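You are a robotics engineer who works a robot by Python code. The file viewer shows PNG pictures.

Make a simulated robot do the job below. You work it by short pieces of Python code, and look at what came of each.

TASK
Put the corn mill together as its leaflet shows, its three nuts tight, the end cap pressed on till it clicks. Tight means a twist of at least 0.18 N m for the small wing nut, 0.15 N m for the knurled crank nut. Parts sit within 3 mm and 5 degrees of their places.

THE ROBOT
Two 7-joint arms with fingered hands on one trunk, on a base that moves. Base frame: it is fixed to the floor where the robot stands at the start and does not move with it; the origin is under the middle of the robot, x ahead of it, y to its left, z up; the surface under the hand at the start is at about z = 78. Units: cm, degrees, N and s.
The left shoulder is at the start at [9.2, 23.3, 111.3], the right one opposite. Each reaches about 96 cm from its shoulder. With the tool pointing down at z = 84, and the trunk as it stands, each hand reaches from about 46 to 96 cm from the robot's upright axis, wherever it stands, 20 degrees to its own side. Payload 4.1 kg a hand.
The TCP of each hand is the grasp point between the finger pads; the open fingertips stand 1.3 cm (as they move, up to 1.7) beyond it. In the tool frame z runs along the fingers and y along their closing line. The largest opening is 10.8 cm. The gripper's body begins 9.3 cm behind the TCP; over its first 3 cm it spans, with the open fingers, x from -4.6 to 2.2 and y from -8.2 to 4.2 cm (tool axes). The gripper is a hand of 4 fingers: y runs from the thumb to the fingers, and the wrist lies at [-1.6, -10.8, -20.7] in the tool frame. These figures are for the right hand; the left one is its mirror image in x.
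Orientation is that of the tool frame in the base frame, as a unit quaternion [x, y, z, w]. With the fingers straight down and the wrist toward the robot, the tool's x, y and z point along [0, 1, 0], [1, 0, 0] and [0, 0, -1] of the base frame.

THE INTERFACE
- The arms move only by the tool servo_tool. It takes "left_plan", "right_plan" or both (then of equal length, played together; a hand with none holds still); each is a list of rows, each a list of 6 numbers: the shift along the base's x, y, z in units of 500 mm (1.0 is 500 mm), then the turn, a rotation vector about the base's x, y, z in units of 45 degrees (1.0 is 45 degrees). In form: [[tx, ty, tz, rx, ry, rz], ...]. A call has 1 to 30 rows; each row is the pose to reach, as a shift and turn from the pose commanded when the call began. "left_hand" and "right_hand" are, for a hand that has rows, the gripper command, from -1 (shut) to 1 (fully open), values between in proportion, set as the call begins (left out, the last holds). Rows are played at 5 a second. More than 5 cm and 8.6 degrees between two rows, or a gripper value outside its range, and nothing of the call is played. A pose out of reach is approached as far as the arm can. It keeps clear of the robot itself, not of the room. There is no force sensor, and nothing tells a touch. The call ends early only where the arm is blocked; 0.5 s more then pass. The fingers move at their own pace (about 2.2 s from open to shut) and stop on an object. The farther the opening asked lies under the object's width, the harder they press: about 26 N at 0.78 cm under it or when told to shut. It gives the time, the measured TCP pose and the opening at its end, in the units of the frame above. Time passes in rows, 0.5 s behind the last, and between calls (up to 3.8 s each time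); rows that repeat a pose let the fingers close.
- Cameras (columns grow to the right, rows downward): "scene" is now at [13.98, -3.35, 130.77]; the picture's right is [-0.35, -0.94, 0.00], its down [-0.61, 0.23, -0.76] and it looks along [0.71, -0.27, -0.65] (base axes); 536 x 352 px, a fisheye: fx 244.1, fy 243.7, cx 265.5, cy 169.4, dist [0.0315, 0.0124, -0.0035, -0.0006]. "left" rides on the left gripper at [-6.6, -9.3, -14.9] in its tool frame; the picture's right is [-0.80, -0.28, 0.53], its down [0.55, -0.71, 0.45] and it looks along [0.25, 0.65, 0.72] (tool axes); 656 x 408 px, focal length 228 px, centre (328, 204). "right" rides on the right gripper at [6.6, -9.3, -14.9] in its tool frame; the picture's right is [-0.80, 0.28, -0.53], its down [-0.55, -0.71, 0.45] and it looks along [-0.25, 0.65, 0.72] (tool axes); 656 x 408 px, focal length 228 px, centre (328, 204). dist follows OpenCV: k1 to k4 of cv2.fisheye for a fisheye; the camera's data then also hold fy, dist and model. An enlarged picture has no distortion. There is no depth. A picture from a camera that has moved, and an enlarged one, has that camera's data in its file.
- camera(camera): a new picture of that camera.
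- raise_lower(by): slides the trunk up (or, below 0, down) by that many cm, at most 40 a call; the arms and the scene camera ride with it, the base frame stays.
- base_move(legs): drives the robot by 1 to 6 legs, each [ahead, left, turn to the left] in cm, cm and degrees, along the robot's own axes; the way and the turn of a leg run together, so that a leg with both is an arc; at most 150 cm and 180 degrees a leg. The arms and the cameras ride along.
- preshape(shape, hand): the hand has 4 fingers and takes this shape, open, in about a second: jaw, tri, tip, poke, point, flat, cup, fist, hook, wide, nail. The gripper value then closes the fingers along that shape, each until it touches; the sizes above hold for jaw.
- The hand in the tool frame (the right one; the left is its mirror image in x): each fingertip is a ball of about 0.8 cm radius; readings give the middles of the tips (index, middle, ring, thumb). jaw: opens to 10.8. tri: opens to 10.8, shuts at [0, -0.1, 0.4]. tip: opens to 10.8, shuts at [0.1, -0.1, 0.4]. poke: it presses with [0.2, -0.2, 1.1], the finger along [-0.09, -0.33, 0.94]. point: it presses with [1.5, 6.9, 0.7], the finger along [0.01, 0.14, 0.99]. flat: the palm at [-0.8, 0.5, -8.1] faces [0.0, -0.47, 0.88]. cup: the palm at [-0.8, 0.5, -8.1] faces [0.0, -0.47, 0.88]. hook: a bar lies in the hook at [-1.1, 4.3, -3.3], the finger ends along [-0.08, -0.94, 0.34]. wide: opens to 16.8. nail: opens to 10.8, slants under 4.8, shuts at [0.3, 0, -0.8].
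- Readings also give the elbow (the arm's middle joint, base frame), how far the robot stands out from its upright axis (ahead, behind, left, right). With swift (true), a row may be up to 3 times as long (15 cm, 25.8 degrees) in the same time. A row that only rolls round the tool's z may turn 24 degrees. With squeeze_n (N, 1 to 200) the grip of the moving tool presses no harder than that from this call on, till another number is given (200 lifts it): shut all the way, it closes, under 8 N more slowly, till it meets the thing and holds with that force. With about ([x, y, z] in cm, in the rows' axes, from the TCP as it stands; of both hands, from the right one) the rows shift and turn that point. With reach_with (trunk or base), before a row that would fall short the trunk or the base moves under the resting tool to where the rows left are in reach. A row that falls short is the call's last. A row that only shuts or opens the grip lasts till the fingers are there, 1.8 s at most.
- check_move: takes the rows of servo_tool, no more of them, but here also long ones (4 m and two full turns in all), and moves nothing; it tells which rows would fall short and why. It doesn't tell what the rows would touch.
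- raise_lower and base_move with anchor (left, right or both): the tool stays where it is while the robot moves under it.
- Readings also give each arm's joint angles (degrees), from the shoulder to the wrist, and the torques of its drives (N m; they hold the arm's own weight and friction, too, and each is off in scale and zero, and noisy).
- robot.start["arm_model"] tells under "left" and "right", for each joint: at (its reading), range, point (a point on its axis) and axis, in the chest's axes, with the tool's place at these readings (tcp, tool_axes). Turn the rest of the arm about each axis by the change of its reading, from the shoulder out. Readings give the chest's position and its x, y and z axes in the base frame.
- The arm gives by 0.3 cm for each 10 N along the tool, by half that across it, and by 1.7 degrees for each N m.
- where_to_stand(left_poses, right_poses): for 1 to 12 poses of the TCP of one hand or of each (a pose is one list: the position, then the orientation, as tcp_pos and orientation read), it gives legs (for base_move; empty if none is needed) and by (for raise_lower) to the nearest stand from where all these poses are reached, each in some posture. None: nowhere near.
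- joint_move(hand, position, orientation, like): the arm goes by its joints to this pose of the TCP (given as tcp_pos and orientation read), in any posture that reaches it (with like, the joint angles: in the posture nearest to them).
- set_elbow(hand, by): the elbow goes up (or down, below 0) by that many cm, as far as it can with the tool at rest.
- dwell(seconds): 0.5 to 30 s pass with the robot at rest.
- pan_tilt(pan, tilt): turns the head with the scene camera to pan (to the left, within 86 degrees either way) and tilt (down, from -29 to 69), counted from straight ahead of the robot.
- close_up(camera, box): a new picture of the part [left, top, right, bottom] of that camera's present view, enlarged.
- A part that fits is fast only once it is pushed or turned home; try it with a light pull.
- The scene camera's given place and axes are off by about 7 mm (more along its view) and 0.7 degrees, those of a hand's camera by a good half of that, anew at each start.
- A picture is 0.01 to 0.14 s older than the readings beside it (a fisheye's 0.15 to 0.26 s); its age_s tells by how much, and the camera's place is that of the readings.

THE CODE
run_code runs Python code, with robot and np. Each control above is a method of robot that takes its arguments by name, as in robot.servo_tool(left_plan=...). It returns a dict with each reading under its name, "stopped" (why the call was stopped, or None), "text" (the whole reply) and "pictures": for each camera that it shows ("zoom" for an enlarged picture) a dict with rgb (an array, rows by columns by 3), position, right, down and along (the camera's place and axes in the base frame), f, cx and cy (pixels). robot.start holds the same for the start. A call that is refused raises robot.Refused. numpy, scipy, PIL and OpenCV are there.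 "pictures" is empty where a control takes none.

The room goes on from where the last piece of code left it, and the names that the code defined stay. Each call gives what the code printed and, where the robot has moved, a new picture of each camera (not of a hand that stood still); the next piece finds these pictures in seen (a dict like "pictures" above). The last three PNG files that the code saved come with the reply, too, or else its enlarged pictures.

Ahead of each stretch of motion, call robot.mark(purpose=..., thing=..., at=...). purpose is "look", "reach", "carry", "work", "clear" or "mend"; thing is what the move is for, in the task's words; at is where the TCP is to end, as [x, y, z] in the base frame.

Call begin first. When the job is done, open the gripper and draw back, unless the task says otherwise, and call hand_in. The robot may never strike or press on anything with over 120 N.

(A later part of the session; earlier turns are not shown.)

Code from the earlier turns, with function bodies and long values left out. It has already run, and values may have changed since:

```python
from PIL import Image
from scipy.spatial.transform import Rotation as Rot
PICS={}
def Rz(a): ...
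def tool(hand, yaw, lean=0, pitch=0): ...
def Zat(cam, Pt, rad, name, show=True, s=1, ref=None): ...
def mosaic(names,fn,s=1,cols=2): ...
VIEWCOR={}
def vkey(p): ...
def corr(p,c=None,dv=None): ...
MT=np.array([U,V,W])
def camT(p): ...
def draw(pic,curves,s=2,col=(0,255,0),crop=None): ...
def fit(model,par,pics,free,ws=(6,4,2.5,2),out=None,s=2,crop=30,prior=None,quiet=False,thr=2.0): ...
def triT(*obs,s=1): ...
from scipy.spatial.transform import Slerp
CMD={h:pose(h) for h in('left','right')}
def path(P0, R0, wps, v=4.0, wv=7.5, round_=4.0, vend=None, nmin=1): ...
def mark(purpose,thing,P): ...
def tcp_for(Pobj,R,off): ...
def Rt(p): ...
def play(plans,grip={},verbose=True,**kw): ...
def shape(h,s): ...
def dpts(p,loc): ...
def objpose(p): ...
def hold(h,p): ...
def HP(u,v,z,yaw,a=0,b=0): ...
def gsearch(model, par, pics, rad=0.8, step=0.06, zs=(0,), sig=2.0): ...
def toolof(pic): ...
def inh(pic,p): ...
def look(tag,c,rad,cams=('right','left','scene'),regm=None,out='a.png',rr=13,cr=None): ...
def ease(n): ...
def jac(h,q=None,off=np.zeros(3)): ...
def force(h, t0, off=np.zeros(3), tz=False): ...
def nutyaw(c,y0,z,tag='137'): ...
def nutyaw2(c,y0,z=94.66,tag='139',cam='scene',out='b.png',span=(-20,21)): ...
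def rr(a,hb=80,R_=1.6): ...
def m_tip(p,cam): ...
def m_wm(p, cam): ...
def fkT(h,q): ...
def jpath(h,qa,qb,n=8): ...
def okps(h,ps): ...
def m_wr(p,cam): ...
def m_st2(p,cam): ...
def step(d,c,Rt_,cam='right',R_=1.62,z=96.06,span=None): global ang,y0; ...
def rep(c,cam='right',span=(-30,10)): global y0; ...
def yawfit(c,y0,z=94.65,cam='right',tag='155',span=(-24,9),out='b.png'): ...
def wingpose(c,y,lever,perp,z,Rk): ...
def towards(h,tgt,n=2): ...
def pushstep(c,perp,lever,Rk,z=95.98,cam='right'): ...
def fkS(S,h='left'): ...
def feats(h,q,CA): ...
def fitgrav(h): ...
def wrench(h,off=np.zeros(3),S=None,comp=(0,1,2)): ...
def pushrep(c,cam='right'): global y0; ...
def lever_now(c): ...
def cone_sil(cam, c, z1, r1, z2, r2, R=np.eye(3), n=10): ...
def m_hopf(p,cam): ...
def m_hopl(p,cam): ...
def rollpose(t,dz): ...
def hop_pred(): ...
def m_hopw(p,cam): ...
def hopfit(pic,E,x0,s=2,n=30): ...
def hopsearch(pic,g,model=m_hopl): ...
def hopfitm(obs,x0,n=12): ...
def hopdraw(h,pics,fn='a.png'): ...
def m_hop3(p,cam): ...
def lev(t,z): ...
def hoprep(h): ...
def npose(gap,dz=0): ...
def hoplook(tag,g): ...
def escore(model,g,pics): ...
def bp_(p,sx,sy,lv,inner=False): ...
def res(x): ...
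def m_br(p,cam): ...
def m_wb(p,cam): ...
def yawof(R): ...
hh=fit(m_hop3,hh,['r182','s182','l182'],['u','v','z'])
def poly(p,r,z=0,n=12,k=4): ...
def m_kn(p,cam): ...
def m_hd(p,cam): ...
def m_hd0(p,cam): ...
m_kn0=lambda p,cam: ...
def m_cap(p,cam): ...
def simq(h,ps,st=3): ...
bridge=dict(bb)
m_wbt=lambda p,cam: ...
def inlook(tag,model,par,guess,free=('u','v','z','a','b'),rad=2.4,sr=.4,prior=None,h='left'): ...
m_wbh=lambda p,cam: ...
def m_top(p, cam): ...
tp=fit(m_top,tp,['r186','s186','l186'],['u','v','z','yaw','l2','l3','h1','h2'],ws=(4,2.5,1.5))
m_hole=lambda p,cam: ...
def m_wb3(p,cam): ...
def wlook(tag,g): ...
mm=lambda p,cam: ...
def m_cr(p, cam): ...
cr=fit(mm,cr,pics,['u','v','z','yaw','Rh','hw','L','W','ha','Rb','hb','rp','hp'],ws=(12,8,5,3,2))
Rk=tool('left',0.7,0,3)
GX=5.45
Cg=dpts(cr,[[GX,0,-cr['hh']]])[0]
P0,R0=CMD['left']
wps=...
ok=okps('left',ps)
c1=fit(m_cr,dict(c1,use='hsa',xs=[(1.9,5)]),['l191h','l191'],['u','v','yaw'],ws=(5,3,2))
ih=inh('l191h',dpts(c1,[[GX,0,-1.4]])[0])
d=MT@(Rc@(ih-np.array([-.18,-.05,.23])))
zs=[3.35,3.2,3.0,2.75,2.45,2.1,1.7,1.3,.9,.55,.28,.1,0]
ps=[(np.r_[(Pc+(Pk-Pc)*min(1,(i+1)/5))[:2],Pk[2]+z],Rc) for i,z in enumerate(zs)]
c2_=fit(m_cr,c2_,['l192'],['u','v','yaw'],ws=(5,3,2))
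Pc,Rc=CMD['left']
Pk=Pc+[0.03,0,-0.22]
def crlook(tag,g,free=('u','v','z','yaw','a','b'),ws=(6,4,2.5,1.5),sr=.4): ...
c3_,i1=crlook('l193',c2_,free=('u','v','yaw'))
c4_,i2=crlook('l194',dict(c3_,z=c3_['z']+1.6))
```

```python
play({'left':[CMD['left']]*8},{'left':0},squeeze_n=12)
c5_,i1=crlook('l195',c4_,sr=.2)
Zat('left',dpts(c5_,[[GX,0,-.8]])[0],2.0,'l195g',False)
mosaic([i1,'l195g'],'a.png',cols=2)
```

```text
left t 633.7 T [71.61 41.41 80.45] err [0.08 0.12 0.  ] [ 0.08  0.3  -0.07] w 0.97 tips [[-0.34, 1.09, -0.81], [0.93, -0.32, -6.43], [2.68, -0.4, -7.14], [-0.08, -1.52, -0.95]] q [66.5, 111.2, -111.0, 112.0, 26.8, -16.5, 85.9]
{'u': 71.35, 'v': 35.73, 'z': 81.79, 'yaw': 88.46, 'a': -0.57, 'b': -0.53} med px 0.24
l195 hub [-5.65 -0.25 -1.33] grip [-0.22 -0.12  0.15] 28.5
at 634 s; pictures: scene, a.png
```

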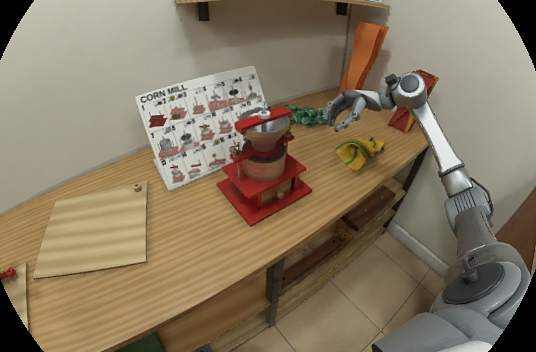

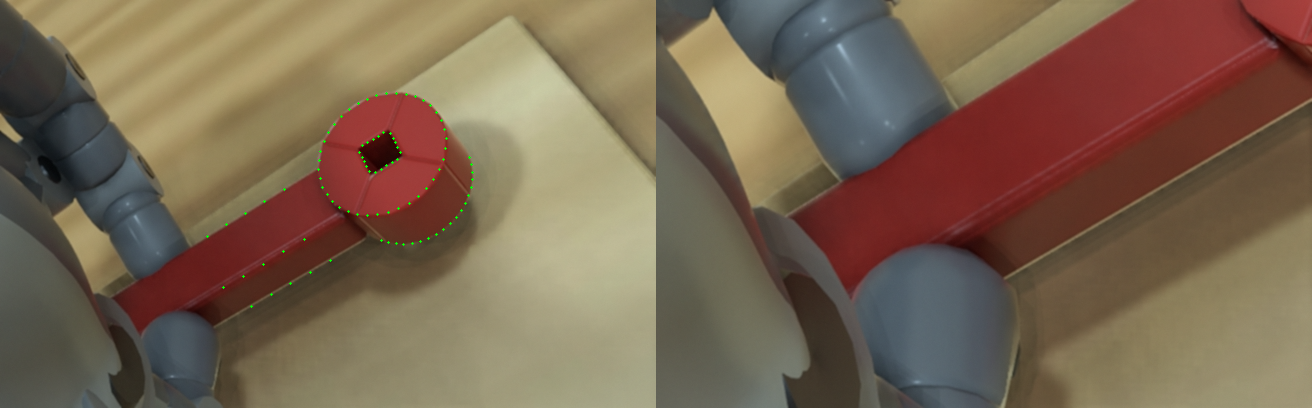

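```python
Pt,Rtl=toolof('l195');Pn,Rn=objpose(c5_);H=(Rtl.T@((Pn-Pt)@MT),Rtl.T@Rn)
tg=HP(63.52,-43.47,108.0,75.8);print(tg[0],yawof(tg[1]))
P0,R0=CMD['left']
wps=[(P0+[0,-1,4],None),([70.5,8,96],tg[1]),([67,-20,108.5],tg[1]),(tg[0]+[0.3,3,1.5],tg[1]),tg]
ps=path(*CMD['left'],wps,3.6,7.5,4);ok=okps('left',ps);print(len(ps),ok);assert ok[0]
play({'left':ps})
def crall(tag,g,c=None,rad=5,use='hsa',xs=[(1.9,4.2)],sr=.4):
    nm=look(tag,dpts(g,[[1.0,0,-1.5]])[0] if c is None else c,rad,out=None);g=dict(g,use=use,xs=xs);g['ref']=dict(g)
    p=gsearch(m_cr,g,nm,sr,.05,zs=(-.3,-.15,0,.15,.3));p=fit(m_cr,p,nm,['u','v','z','yaw','a','b'],ws=(6,4,2.5,1.5));return nm,p
c6_,i1=crlook('l196i',dict(c5_,u=63.55,v=-43.47,z=108,yaw=75.8,a=0,b=0))
nm,c7_=crall('196',c6_,rad=4)
tp=fit(m_top,dict(tp,big=0,lo2=.15),nm,['u','v','z','yaw'],ws=(4,2.5,1.5))
mosaic([draw(n,m_cr(c7_,camT(corr(n)))+m_top(tp,camT(corr(n))),1) for n in nm]+[i1],'a.png',cols=2)
```

```text
[ 65.01 -37.99 106.76] -12.201251326673708
27 (True, 'every row is in reach')
left t 639.6 T [ 65.06 -38.07 106.8 ] err [ 0.05 -0.08  0.04] [0.08 0.06 0.15] w 0.97 tips [[-0.34, 1.09, -0.81], [0.93, -0.32, -6.43], [2.68, -0.4, -7.14], [-0.06, -1.35, -0.93]] q [116.2, 24.8, -85.0, 95.7, 77.1, -83.4, 99.7]
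{'u': 63.9, 'v': -43.1, 'z': 108.47, 'yaw': 76.17, 'a': 1.24, 'b': 3.06} med px 0.38
l196i hub [-5.24 -0.05 -1.86] grip [ 0.2  -0.02 -0.42] 12.1
r196 [ 0.03 -0.02 -0.02 -0.07  0.08 -0.07] l196 [-0.01 -0.02 -0.05 -0.02 -0.21 -0.33] s196 [-0.16 -0.11 -0.11 -0.11  0.04  0.01] 
{'u': 64.12, 'v': -43.08, 'z': 108.3, 'yaw': 76.3, 'a': 1.68, 'b': 4.15} med px 0.29
{'u': 63.53, 'v': -43.4, 'z': 103.19, 'yaw': -0.84} med px 0.27
at 640 s; pictures: scene, left, a.png
```

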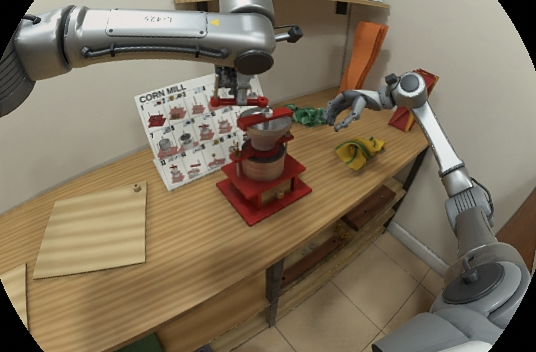

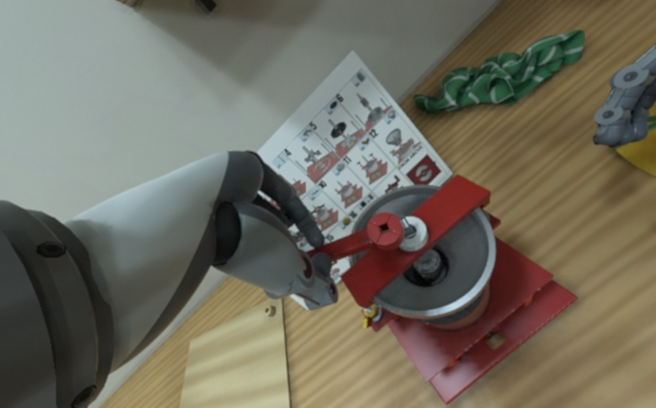

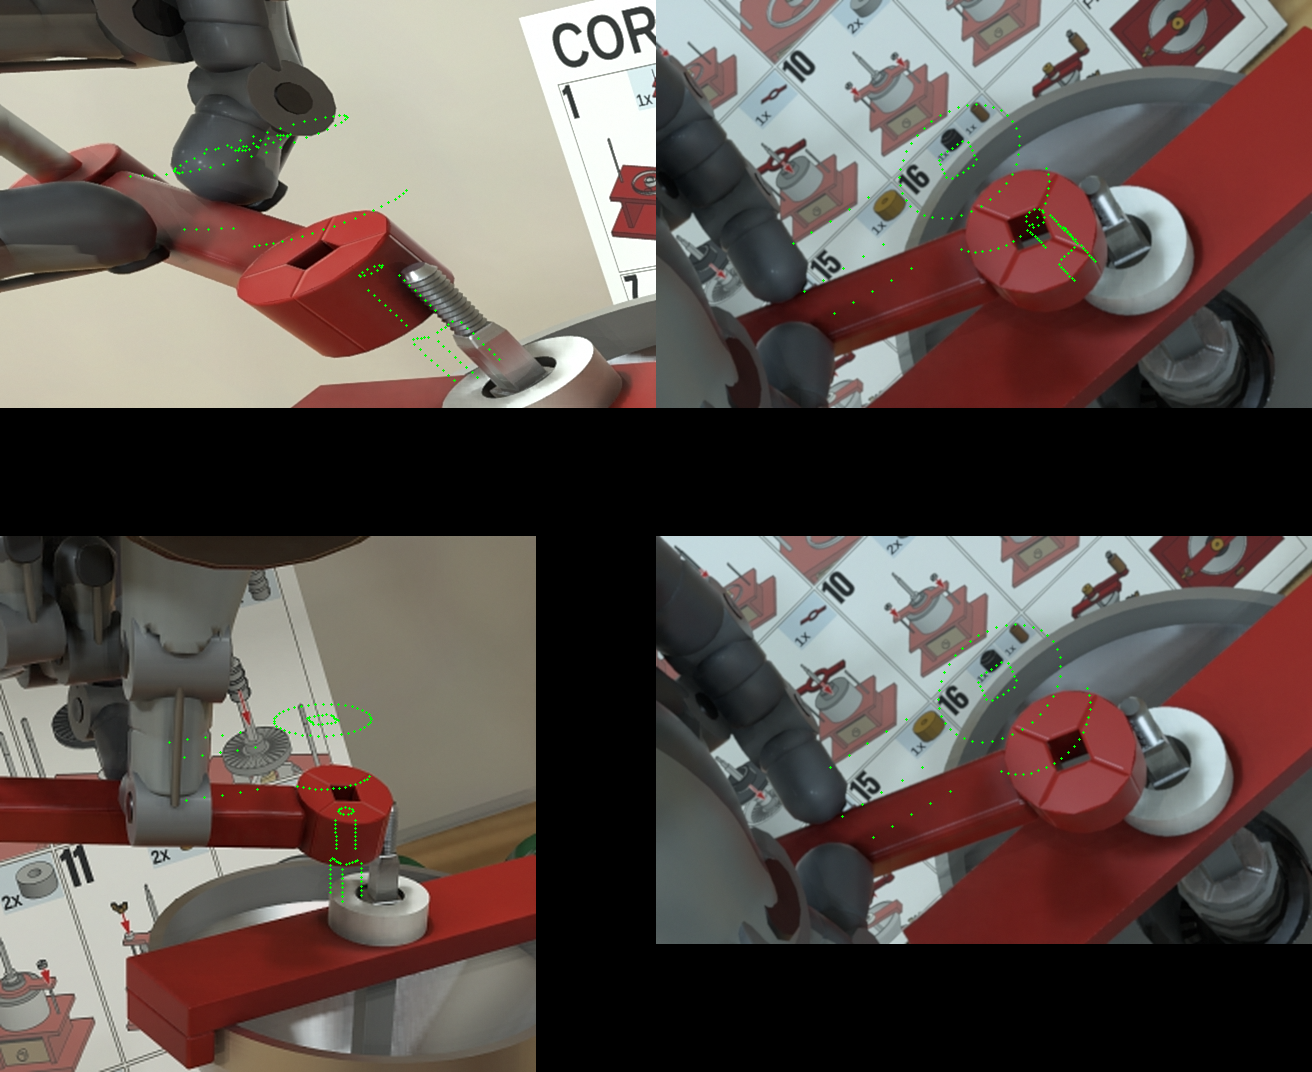

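```python
nb=look('197',[63.5,-43.5,99],11,out=None)
print(wrench('left')[0])
mosaic([draw(n,m_br(dict(bridge,hole=0,f=.55),camT(corr(n)))+m_hop3(hh,camT(corr(n))),1) for n in nb],'a.png',cols=2)
mosaic([Image.fromarray(PICS[n[0]+'197m']['rgb']) for n in nb],'b.png',cols=2)
```

```text
r197 [ 0.02 -0.02 -0.03 -0.06  0.1  -0.07] l197 [-0.01 -0.01 -0.02  0.   -0.2  -0.3 ] s197 [-0.15 -0.07 -0.1  -0.08  0.03  0.01] 
[-0.05 -3.66 -0.35]
at 640 s; pictures: a.png, b.png
```

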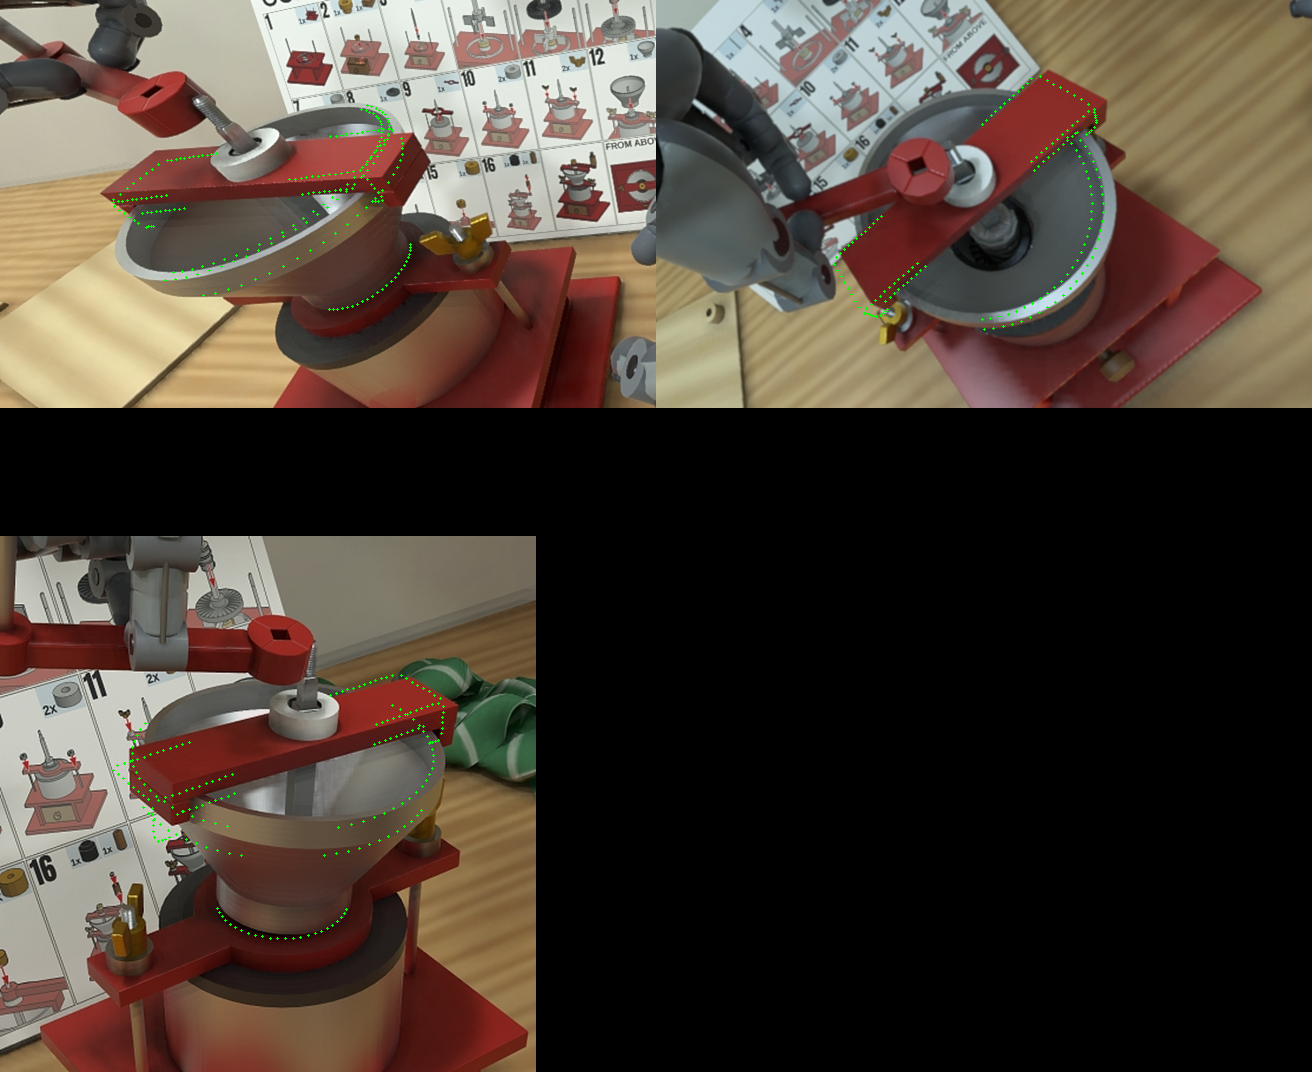

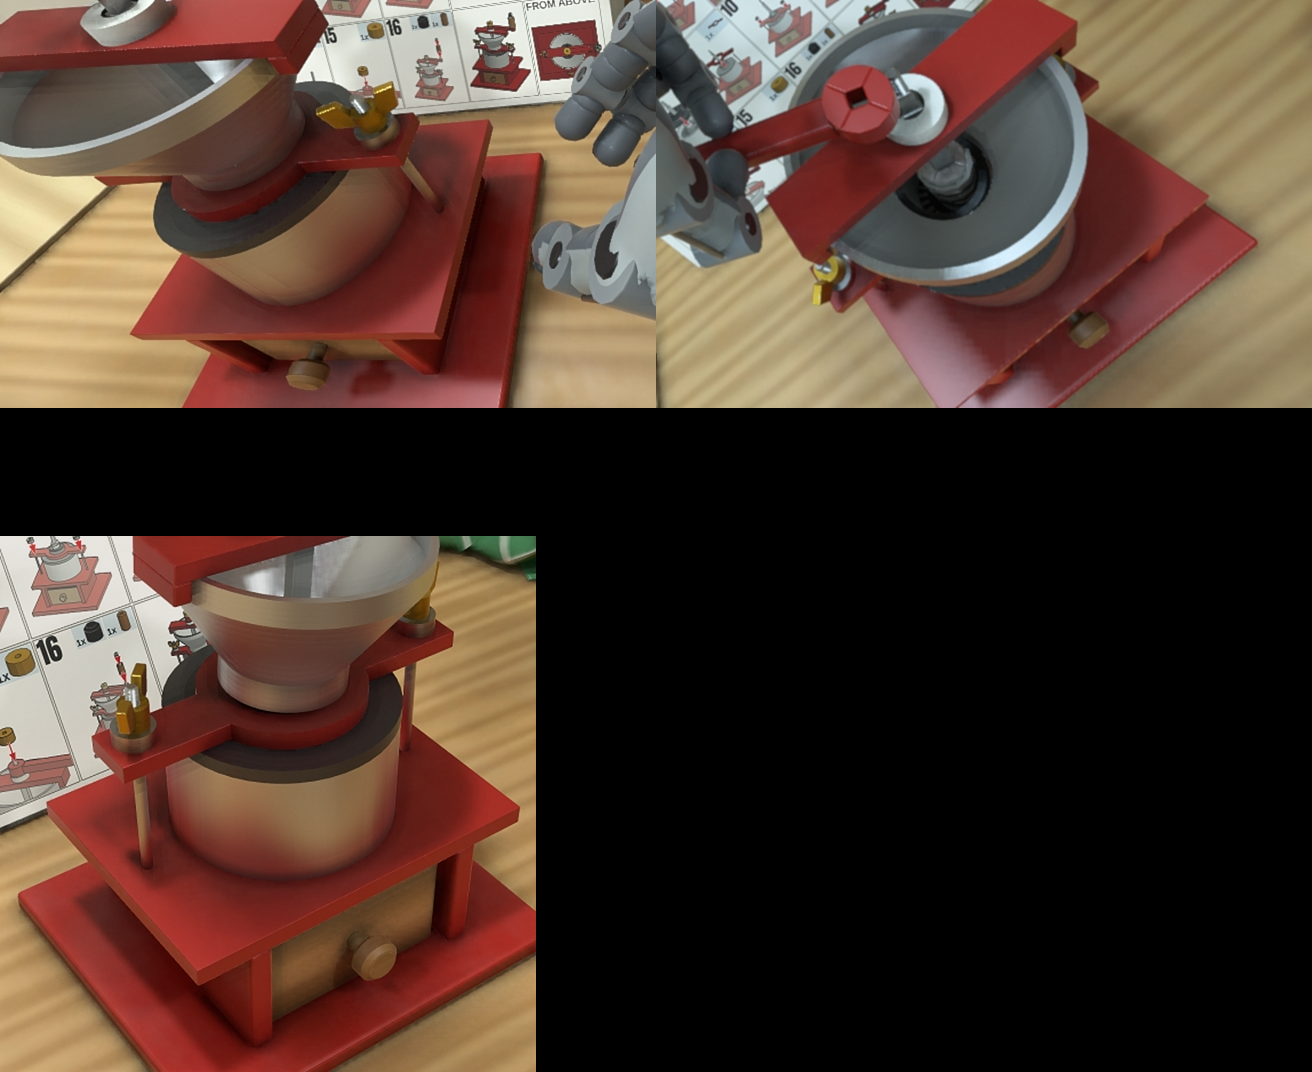

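```python
Pc,Rc=CMD['left'];dirv=np.array([np.cos(np.radians(80)),np.sin(np.radians(80)),0])
mark('mend','crank',Pc+1.9*dirv+[0,0,.3])
play({'left':[(Pc+dirv*1.9*t+[0,0,.3*max(0,t-.6)/.4],Rc) for t in ease(9)]+[(Pc+dirv*1.9+[0,0,.3],Rc)]})
nb=look('198',[63.5,-43.5,101],10,out=None)
bb=fit(m_br,dict(bridge,hole=0,f=.55),['r198','s198'],['u','v','z','yaw','a','b'],ws=(8,5,3,2),prior={'b':(0,1),'a':(0,3)})
h3=fit(m_hop3,hh,nb,['u','v','z','a','b'],ws=(8,5,3,2))
mosaic([draw(n,m_br(bb,camT(corr(n)))+m_hop3(h3,camT(corr(n))),1) for n in nb],'a.png',cols=2)
```

```text
left t 642.8 T [ 65.4  -36.18 107.05] err [ 0.06 -0.05 -0.01] [ 0.01 -0.03 -0.01] w 0.66 tips [[-0.27, 1.12, -0.69], [0.93, -0.32, -6.43], [2.68, -0.4, -7.14], [-0.14, -1.18, -0.91]] q [115.6, 28.0, -84.7, 99.4, 76.6, -83.7, 100.1]
r198 [-0.02 -0.07  0.02 -0.03  0.31 -0.02] l198 [-0.01  0.02  0.02 -0.03 -0.   -0.  ] s198 [-0.31 -0.02 -0.06 -0.04  0.15  0.03] 
{'u': 63.4, 'v': -43.62, 'z': 102.14, 'yaw': 91.63, 'a': -0.0, 'b': 0.03} med px 0.26
{'u': 63.53, 'v': -43.53, 'z': 101.26, 'a': -0.08, 'b': -0.02} med px 0.24
at 643 s; pictures: scene, left, a.png
```

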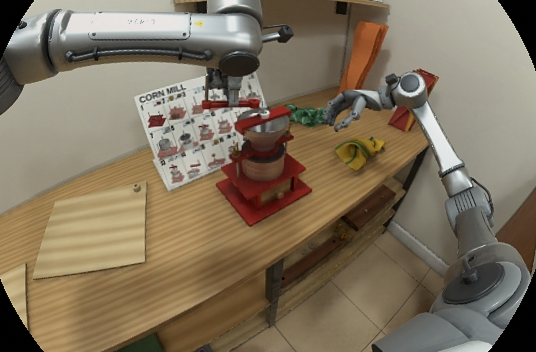

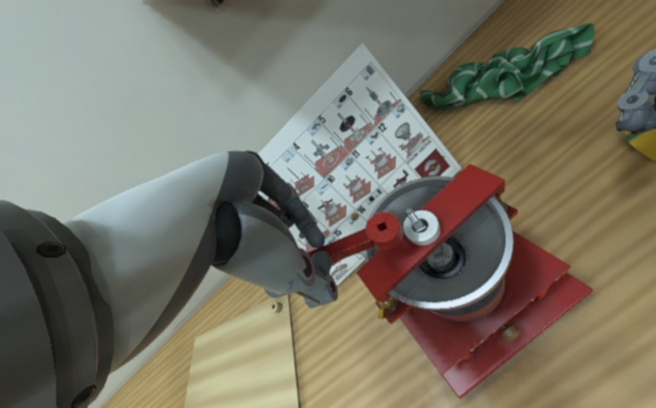

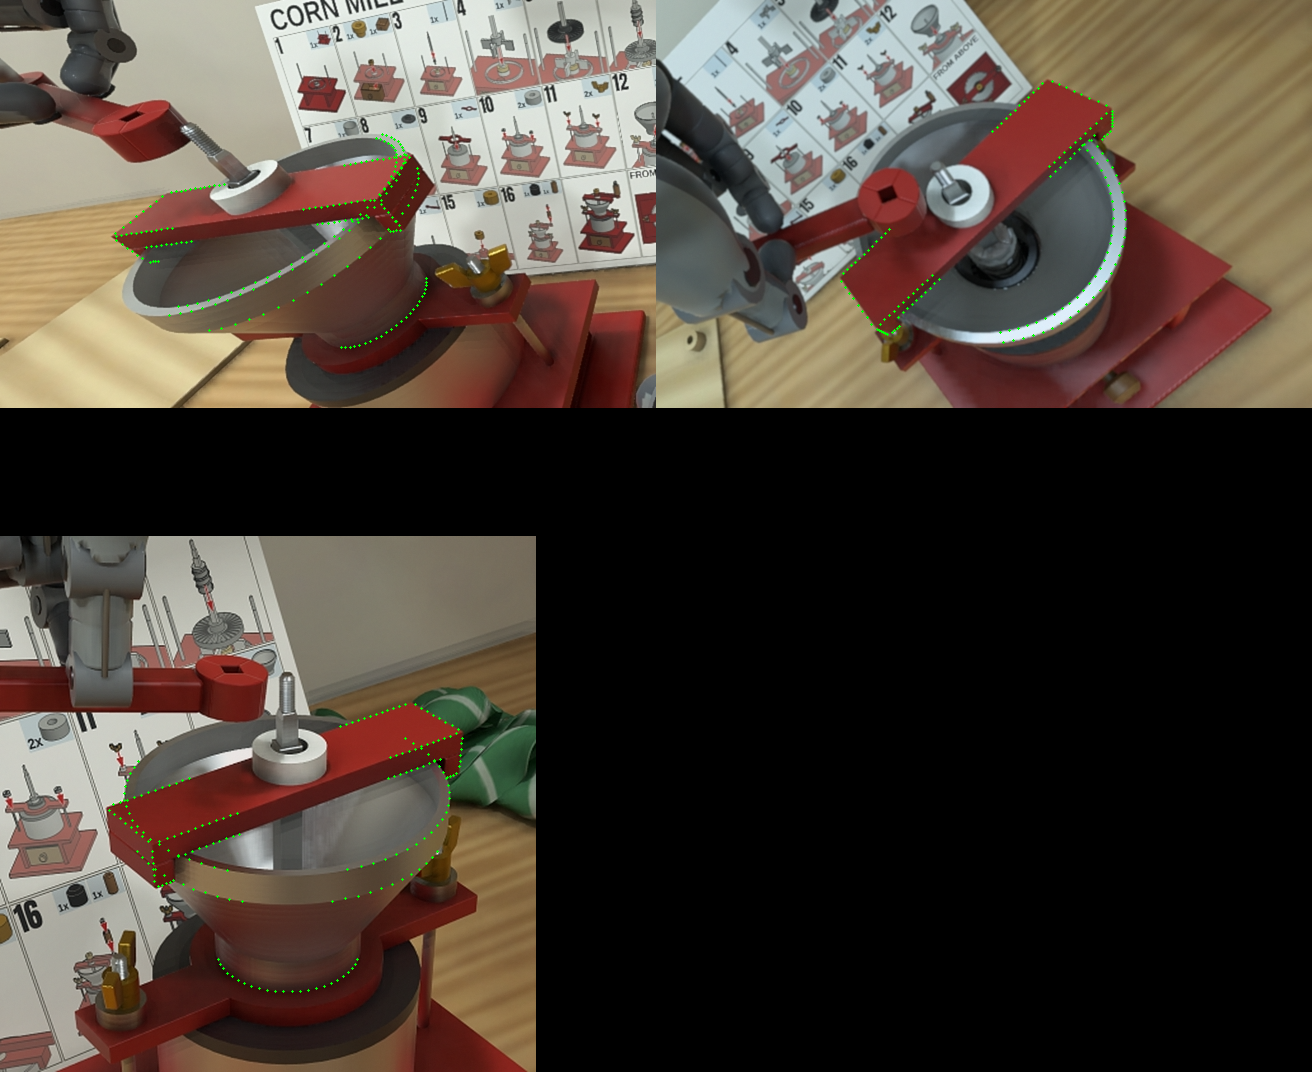

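```python
X,e=triT(('r198',131,119),('s198',232,133),('l198',231,193));print(X,e)
best=[]
for tilt in (10,15,20):
    R_=Rot.from_rotvec(np.radians(tilt)*np.array([np.sin(np.radians(76)),-np.cos(np.radians(76)),0])).as_euler('xyz',degrees=True)
    g=dict(c5_,u=X[0],v=X[1],z=X[2],yaw=76,a=R_[0],b=R_[1],use='hsa',xs=[(1.9,4.2)]);g['ref']=dict(g)
    p=fit(m_cr,g,nb,['u','v','z','yaw','a','b'],ws=(6,4,2.5,1.5),quiet=True);best.append((escore(m_cr,p,nb),p))
s,c8_=max(best,key=lambda t:t[0])
nm=look('199',dpts(c8_,[[4,0,0]])[0],7,out=None)
c8_=fit(m_cr,c8_,nm,['u','v','z','yaw','a','b'],ws=(6,4,2.5,1.5))
c9_,i1=crlook('l199i',c8_,sr=.2)
Zat('right',dpts(c8_,[[GX,0,-.7]])[0],2.5,'r199g',False)
print(Rt(c8_)[:,0],Rt(c8_)[:,1])
mosaic([draw(n,m_cr(dict(c8_,use='hsabp',xs=[(1.9,9)]),camT(corr(n))),1) for n in ['r199','s199']]+[i1,'r199g'],'a.png',cols=2)
```

```text
[ 63.63 -41.23 106.59] [0.1, 0.04, 0.07]
r199 [-0.01 -0.07  0.03 -0.03  0.31 -0.02] l199 [-0.01  0.02  0.03 -0.02 -0.02 -0.01] s199 [-0.3  -0.03 -0.06 -0.04  0.15  0.03] 
{'u': 63.65, 'v': -41.23, 'z': 106.6, 'yaw': 71.57, 'a': 8.36, 'b': -2.22} med px 0.28
{'u': 63.6, 'v': -41.22, 'z': 106.66, 'yaw': 70.59, 'a': 7.04, 'b': -1.49} med px 0.23
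l199i hub [-5.4  -0.71  0.25] grip [ 0.14 -0.08  1.07] 27.1
[0.31 0.94 0.15] [-0.95  0.31  0.01]
at 643 s; pictures: a.png
```

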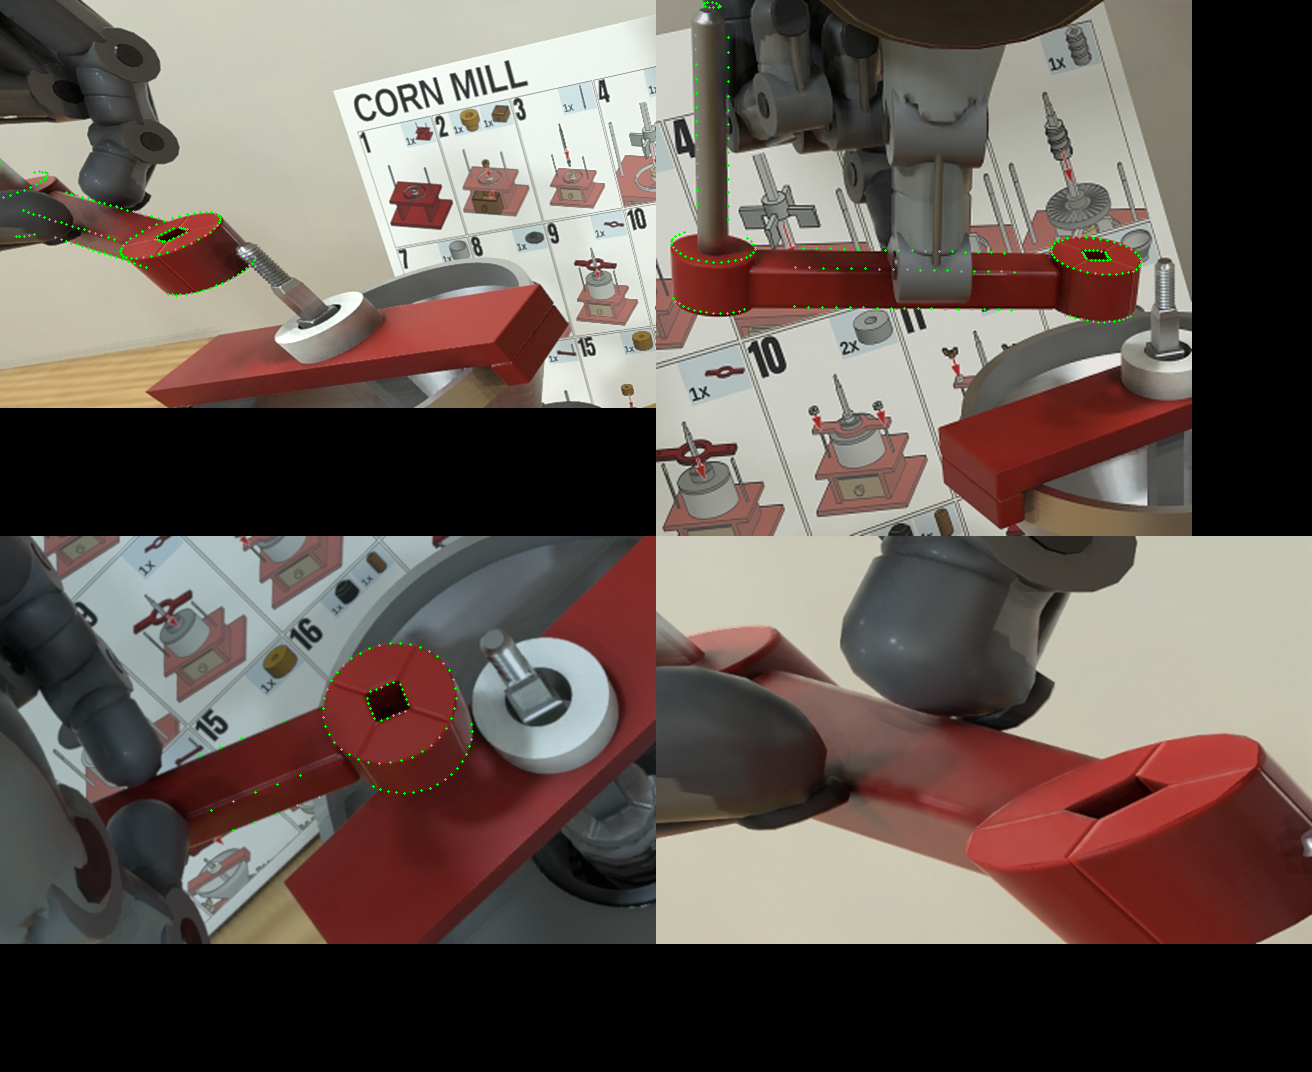

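```python
Pt,Rtl=toolof('l199i');Pn,Rn=objpose(c9_);Hl=(Rtl.T@((Pn-Pt)@MT),Rtl.T@Rn)
for n in ('l196i','l197','l198','l199'):
    P_,R_=toolof(n);X=P_+MT@(R_@Hl[0]);E=Rot.from_matrix(MT@R_@Hl[1]);Rm=E.as_matrix()
    yw=np.degrees(np.arctan2(Rm[1,0],Rm[0,0]));ab=Rot.from_matrix(Rm@Rz(-yw)).as_euler('xyz',degrees=True)
    g=dict(c9_,u=X[0],v=X[1],z=X[2],yaw=yw,a=ab[0],b=ab[1]);g['ref']=dict(g)
    sv=VIEWCOR.pop(vkey(PICS[n]),None)
    p=fit(m_cr,g,[n],['u','v','z','yaw','a','b'],ws=(8,5,3,2),quiet=True);print(n,inh(n,p),inh(n,dpts(p,[[GX,0,-1.4]])[0]),round(escore(m_cr,p,[n]),1))
    if sv is not None: VIEWCOR[vkey(PICS[n])]=sv
nm=look('200',[63.5,-43.5,104.3],2.6,out=None)
g=dict(tp,u=63.47,v=-43.52,z=103.2,yaw=-14,big=1,lo=-.12,lo2=.15);g['ref']=dict(g)
g=gsearch(m_top,g,nm,.3,.03,zs=(-.1,0,.1));tp=fit(m_top,g,nm,['u','v','z','yaw'],ws=(5,3,1.5))
mosaic([draw(n,m_top(tp,camT(corr(n))),1) for n in nm],'a.png',cols=2)
```

```text
l196i [-5.52 -0.99  0.07] [-0.03 -0.03  0.87] 27.9
l197 [-5.52 -1.    0.06] [-0.03 -0.04  0.79] 28.8
l198 [-5.43 -0.73  0.2 ] [ 0.09 -0.07  1.05] 27.7
l199 [-5.43 -0.72  0.21] [ 0.1  -0.07  1.05] 28.0
r200 [-0.01 -0.07  0.03 -0.03  0.31 -0.03] l200 [-0.01  0.01  0.03 -0.06  0.   -0.01] s200 [-0.3  -0.03 -0.06 -0.04  0.15  0.03] 
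{'u': 63.51, 'v': -43.5, 'z': 103.22, 'yaw': -14.25} med px 0.34
at 643 s; pictures: a.png
```

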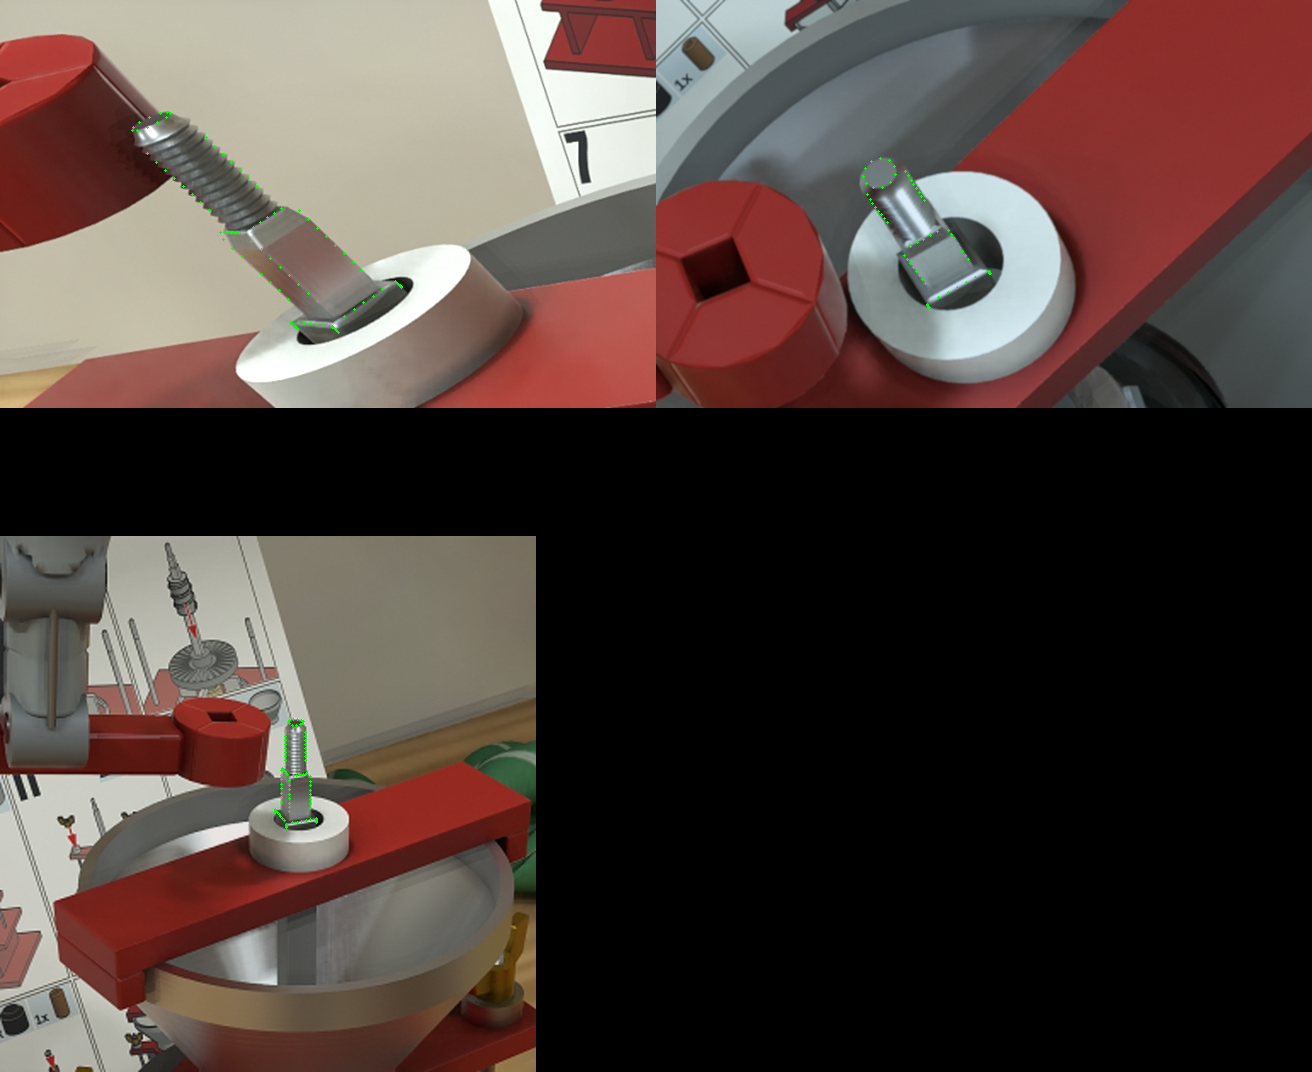

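```python
def m_crx(p,cam):
    return m_cr(dict(p,use='hsabp',xs=[(1.9,4.2),(6.6,9.1)]) if cam[0]<40 else dict(p,use='hsa',xs=[(1.9,4.2)]),cam)
c8_['ref']=dict(c8_)
c8_=fit(m_crx,c8_,['r199','s199','l199','r200','s200','l200'],['u','v','z','yaw','a','b'],ws=(4,2.5,1.5))
H=hold('left',c8_);S_=np.array([tp['u'],tp['v']])
w_=[HP(63.72,-41.4,108.0,75.7),HP(*S_,108.05,75.7),HP(*S_,106.75,75.7)]
P0,R0=CMD['left'];sl=Slerp([0,1],Rot.from_matrix([R0,w_[0][1]]));Rn=w_[0][1]
ps=[(P0+(w_[0][0]-P0)*t,sl(t).as_matrix()) for t in (.25,.65,1)]+[(w_[0][0]+(w_[1][0]-w_[0][0])*t,Rn) for t in(.4,.8,1)]+[(w_[1][0]+(w_[2][0]-w_[1][0])*t,Rn) for t in(.15,.45,.75,1)]
print([p[0].round(2) for p in ps],okps('left',ps))
mark('carry','crank',HP(*S_,104.62,75.7)[0])
play({'left':ps})
nm=look('201',[63.8,-42,105.8],4,out=None);Zat('scene',[65,-38,107],7,'s201w',False)
mosaic(nm+['s201w'],'a.png',cols=2)
```

```text
{'u': 63.64, 'v': -41.23, 'z': 106.6, 'yaw': 70.93, 'a': 7.6, 'b': -2.02} med px 0.34
[array([ 65.26, -36.13, 107.22]), array([ 65.12, -36.14, 107.49]), array([ 65.  , -36.16, 107.72]), array([ 64.92, -36.99, 107.74]), array([ 64.84, -37.83, 107.76]), array([ 64.8 , -38.25, 107.77]), array([ 64.8 , -38.25, 107.58]), array([ 64.8 , -38.25, 107.19]), array([ 64.8 , -38.25, 106.8 ]), array([ 64.8 , -38.25, 106.47])] (True, 'every row is in reach')
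left t 645.3 T [ 64.88 -38.27 106.59] err [ 0.09 -0.02  0.12] [ 0.02  0.15 -0.01] w 0.61 tips [[-0.27, 1.12, -0.69], [0.93, -0.32, -6.43], [2.68, -0.4, -7.14], [-0.14, -1.18, -0.91]] q [114.2, 27.2, -84.0, 99.7, 74.6, -81.5, 109.5]
r201 [-0.02 -0.08  0.02 -0.05  0.34 -0.02] l201 [-0.02 -0.02  0.2  -0.43 -0.04 -0.6 ] s201 [-0.35 -0.02 -0.1  -0.03  0.17  0.02]
at 645 s; pictures: scene, left, a.png
```

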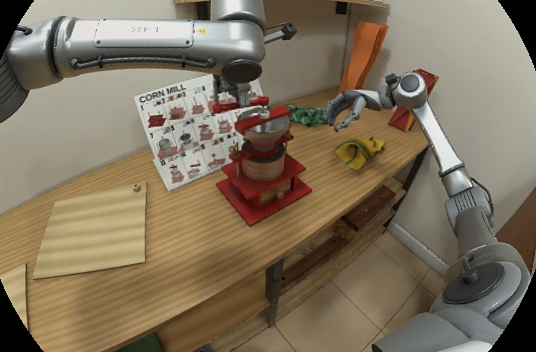

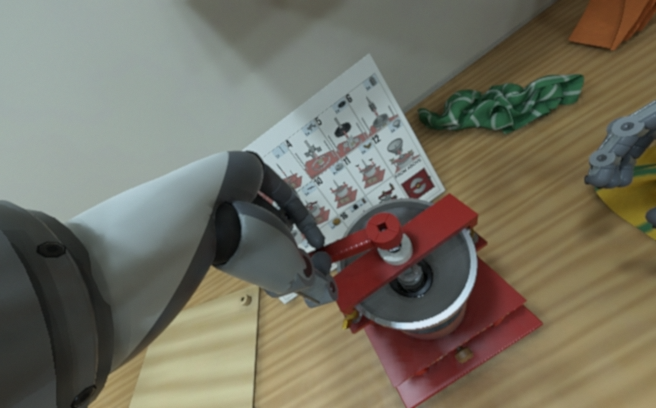

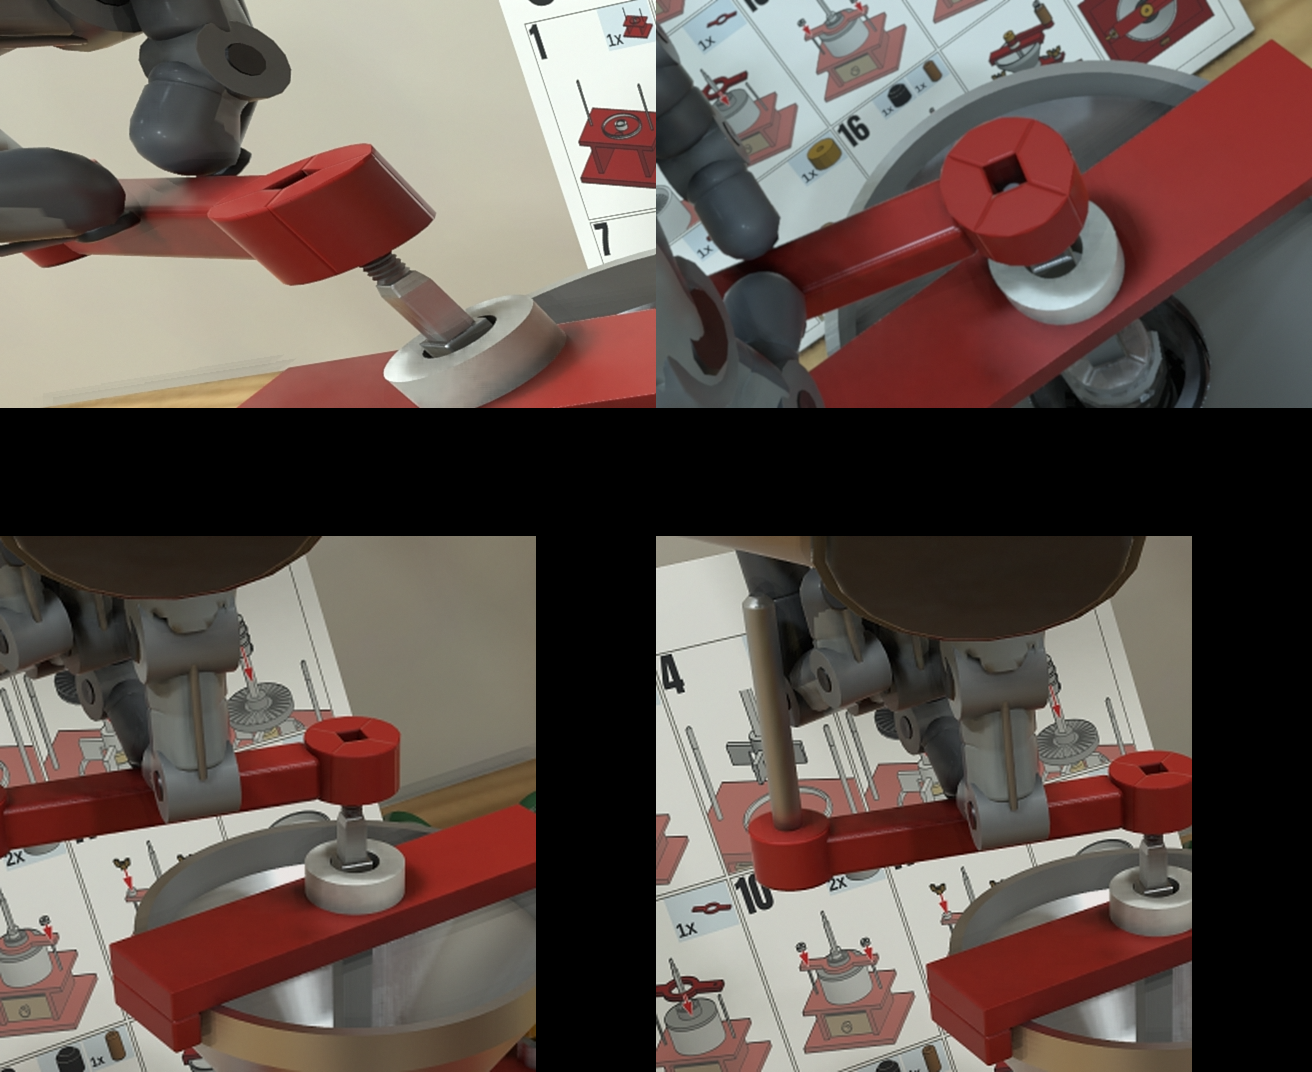

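```python
def crfit(nm,g,sr=.25):
    g=dict(g);g['ref']=dict(g);p=gsearch(m_crx,g,nm,sr,.05,zs=(-.2,-.1,0,.1,.2));return fit(m_crx,p,nm,['u','v','z','yaw','a','b'],ws=(8,5,2.5,1.5))
VIEWCOR[vkey(PICS['s201w'])]=VIEWCOR[vkey(PICS['s201'])]
cA=crfit(['r201','s201','s201w'],dict(c8_,u=63.51,v=-43.5,z=106.8,yaw=75.7,a=0,b=0))
t4=fit(m_top,dict(tp,tip=0),['r201','s201'],['u','v','yaw'],ws=(4,2.5,1.5))
print('hole bottom',dpts(cA,[[0,0,-1.4]]))
sv=VIEWCOR.pop(vkey(PICS['l201']),None);cl,i1=crlook('l201i',cA,sr=.3)
mosaic([draw(n,m_crx(cA,camT(corr(n)))+m_top(t4,camT(corr(n))),1) for n in ['r201','s201','s201w']]+[i1],'a.png',cols=2)
```

```text
{'u': 63.56, 'v': -43.56, 'z': 106.69, 'yaw': 74.97, 'a': -0.31, 'b': -0.1} med px 0.41
{'u': 63.52, 'v': -43.5, 'yaw': -14.01} med px 0.24
hole bottom [[ 63.57 -43.57 105.29]]
{'u': 63.45, 'v': -43.48, 'z': 106.78, 'yaw': 75.59, 'a': 0.13, 'b': 0.66} med px 0.27
l201i hub [-5.42 -0.68  0.32] grip [ 0.13 -0.08  1.07] 29.0
at 645 s; pictures: a.png
```

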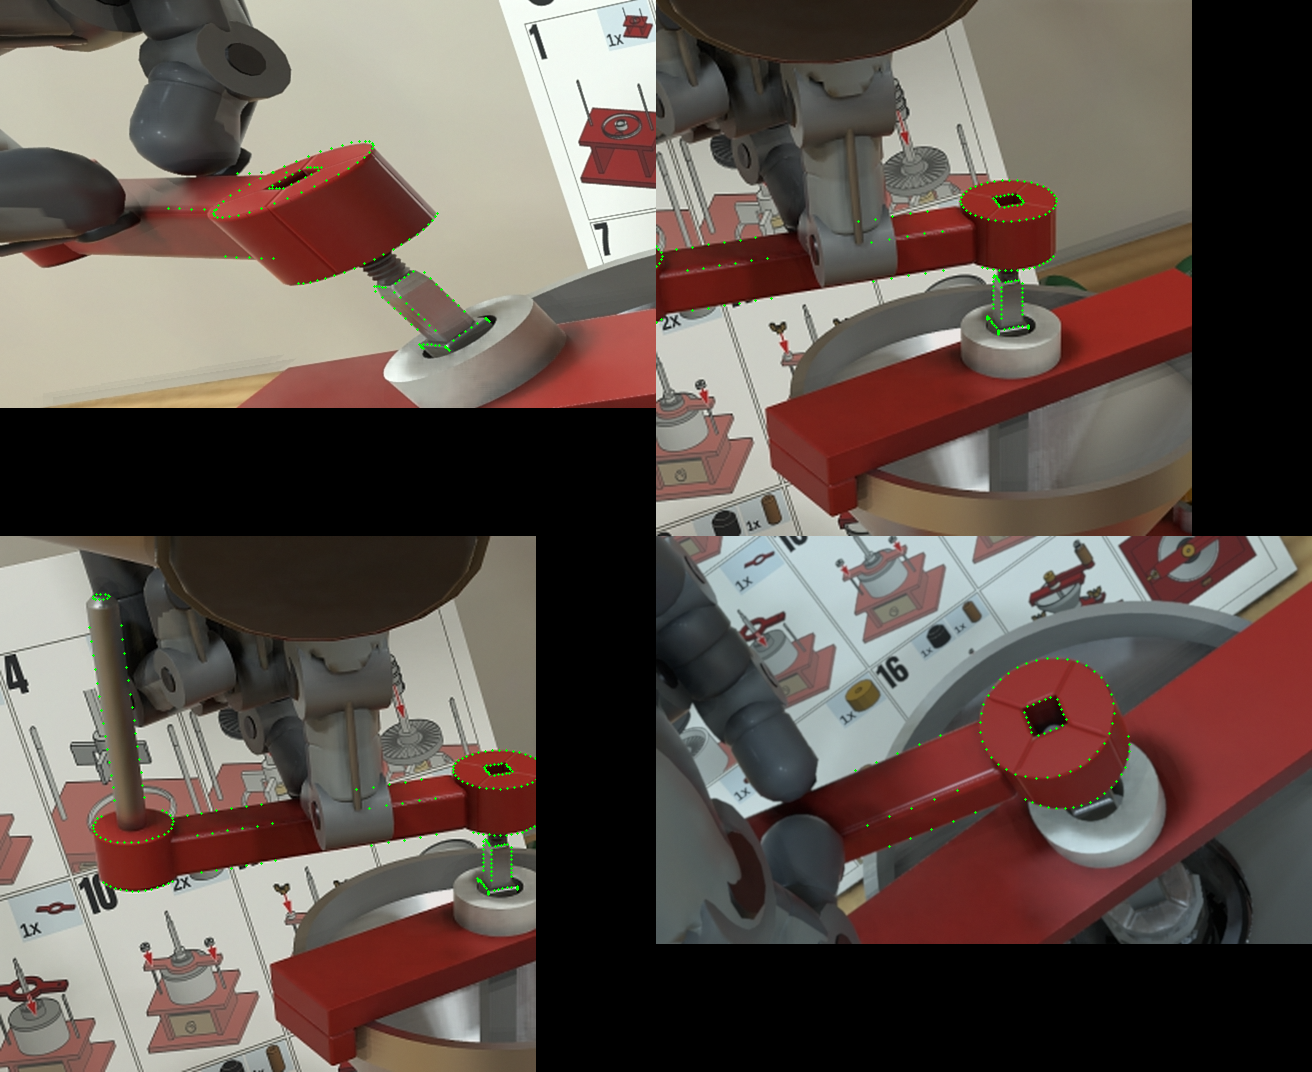

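```python
H=hold('left',cA)
tg=HP(63.52,-43.5,105.55,75.7);P0,R0=CMD['left']
ps=[(np.r_[(P0+(tg[0]-P0)*min(1,2.2*t))[:2],P0[2]+(tg[0][2]-P0[2])*t],tg[1]) for t in (.15,.38,.6,.8,.93,1)]
play({'left':ps})
nm=look('202',[63.8,-42,104.8],4,cams=('right','scene'),out=None);Zat('scene',[65,-38,106],7,'s202w',False);VIEWCOR[vkey(PICS['s202w'])]=VIEWCOR[vkey(PICS['s202'])]
cl,i1=crlook('l202i',dict(cA,z=105.65),sr=.3)
cB=crfit(['r202','s202','s202w'],cl)
mosaic([draw(n,m_crx(cB,camT(corr(n))),1) for n in ['r202','s202','s202w']]+[i1],'a.png',cols=2)
```

```text
left t 647.0 T [ 64.7  -38.15 105.42] err [0.02 0.03 0.06] [-0.29  0.09 -0.23] w 0.66 tips [[-0.35, 0.98, -0.78], [0.93, -0.32, -6.43], [2.68, -0.4, -7.14], [-0.17, -1.39, -0.86]] q [113.4, 26.9, -84.5, 100.4, 73.7, -81.5, 110.9]
r202 [-0.03 -0.07  0.03 -0.04  0.34 -0.02] s202 [-0.33 -0.02 -0.09 -0.04  0.16  0.02] 
{'u': 63.54, 'v': -43.51, 'z': 105.95, 'yaw': 76.4, 'a': -2.74, 'b': -0.45} med px 0.26
l202i hub [-5.49 -0.49  0.05] grip [0.01 0.12 1.04] 26.1
{'u': 63.65, 'v': -43.5, 'z': 105.82, 'yaw': 78.75, 'a': -3.51, 'b': -1.85} med px 0.32
at 647 s; pictures: scene, left, a.png
```

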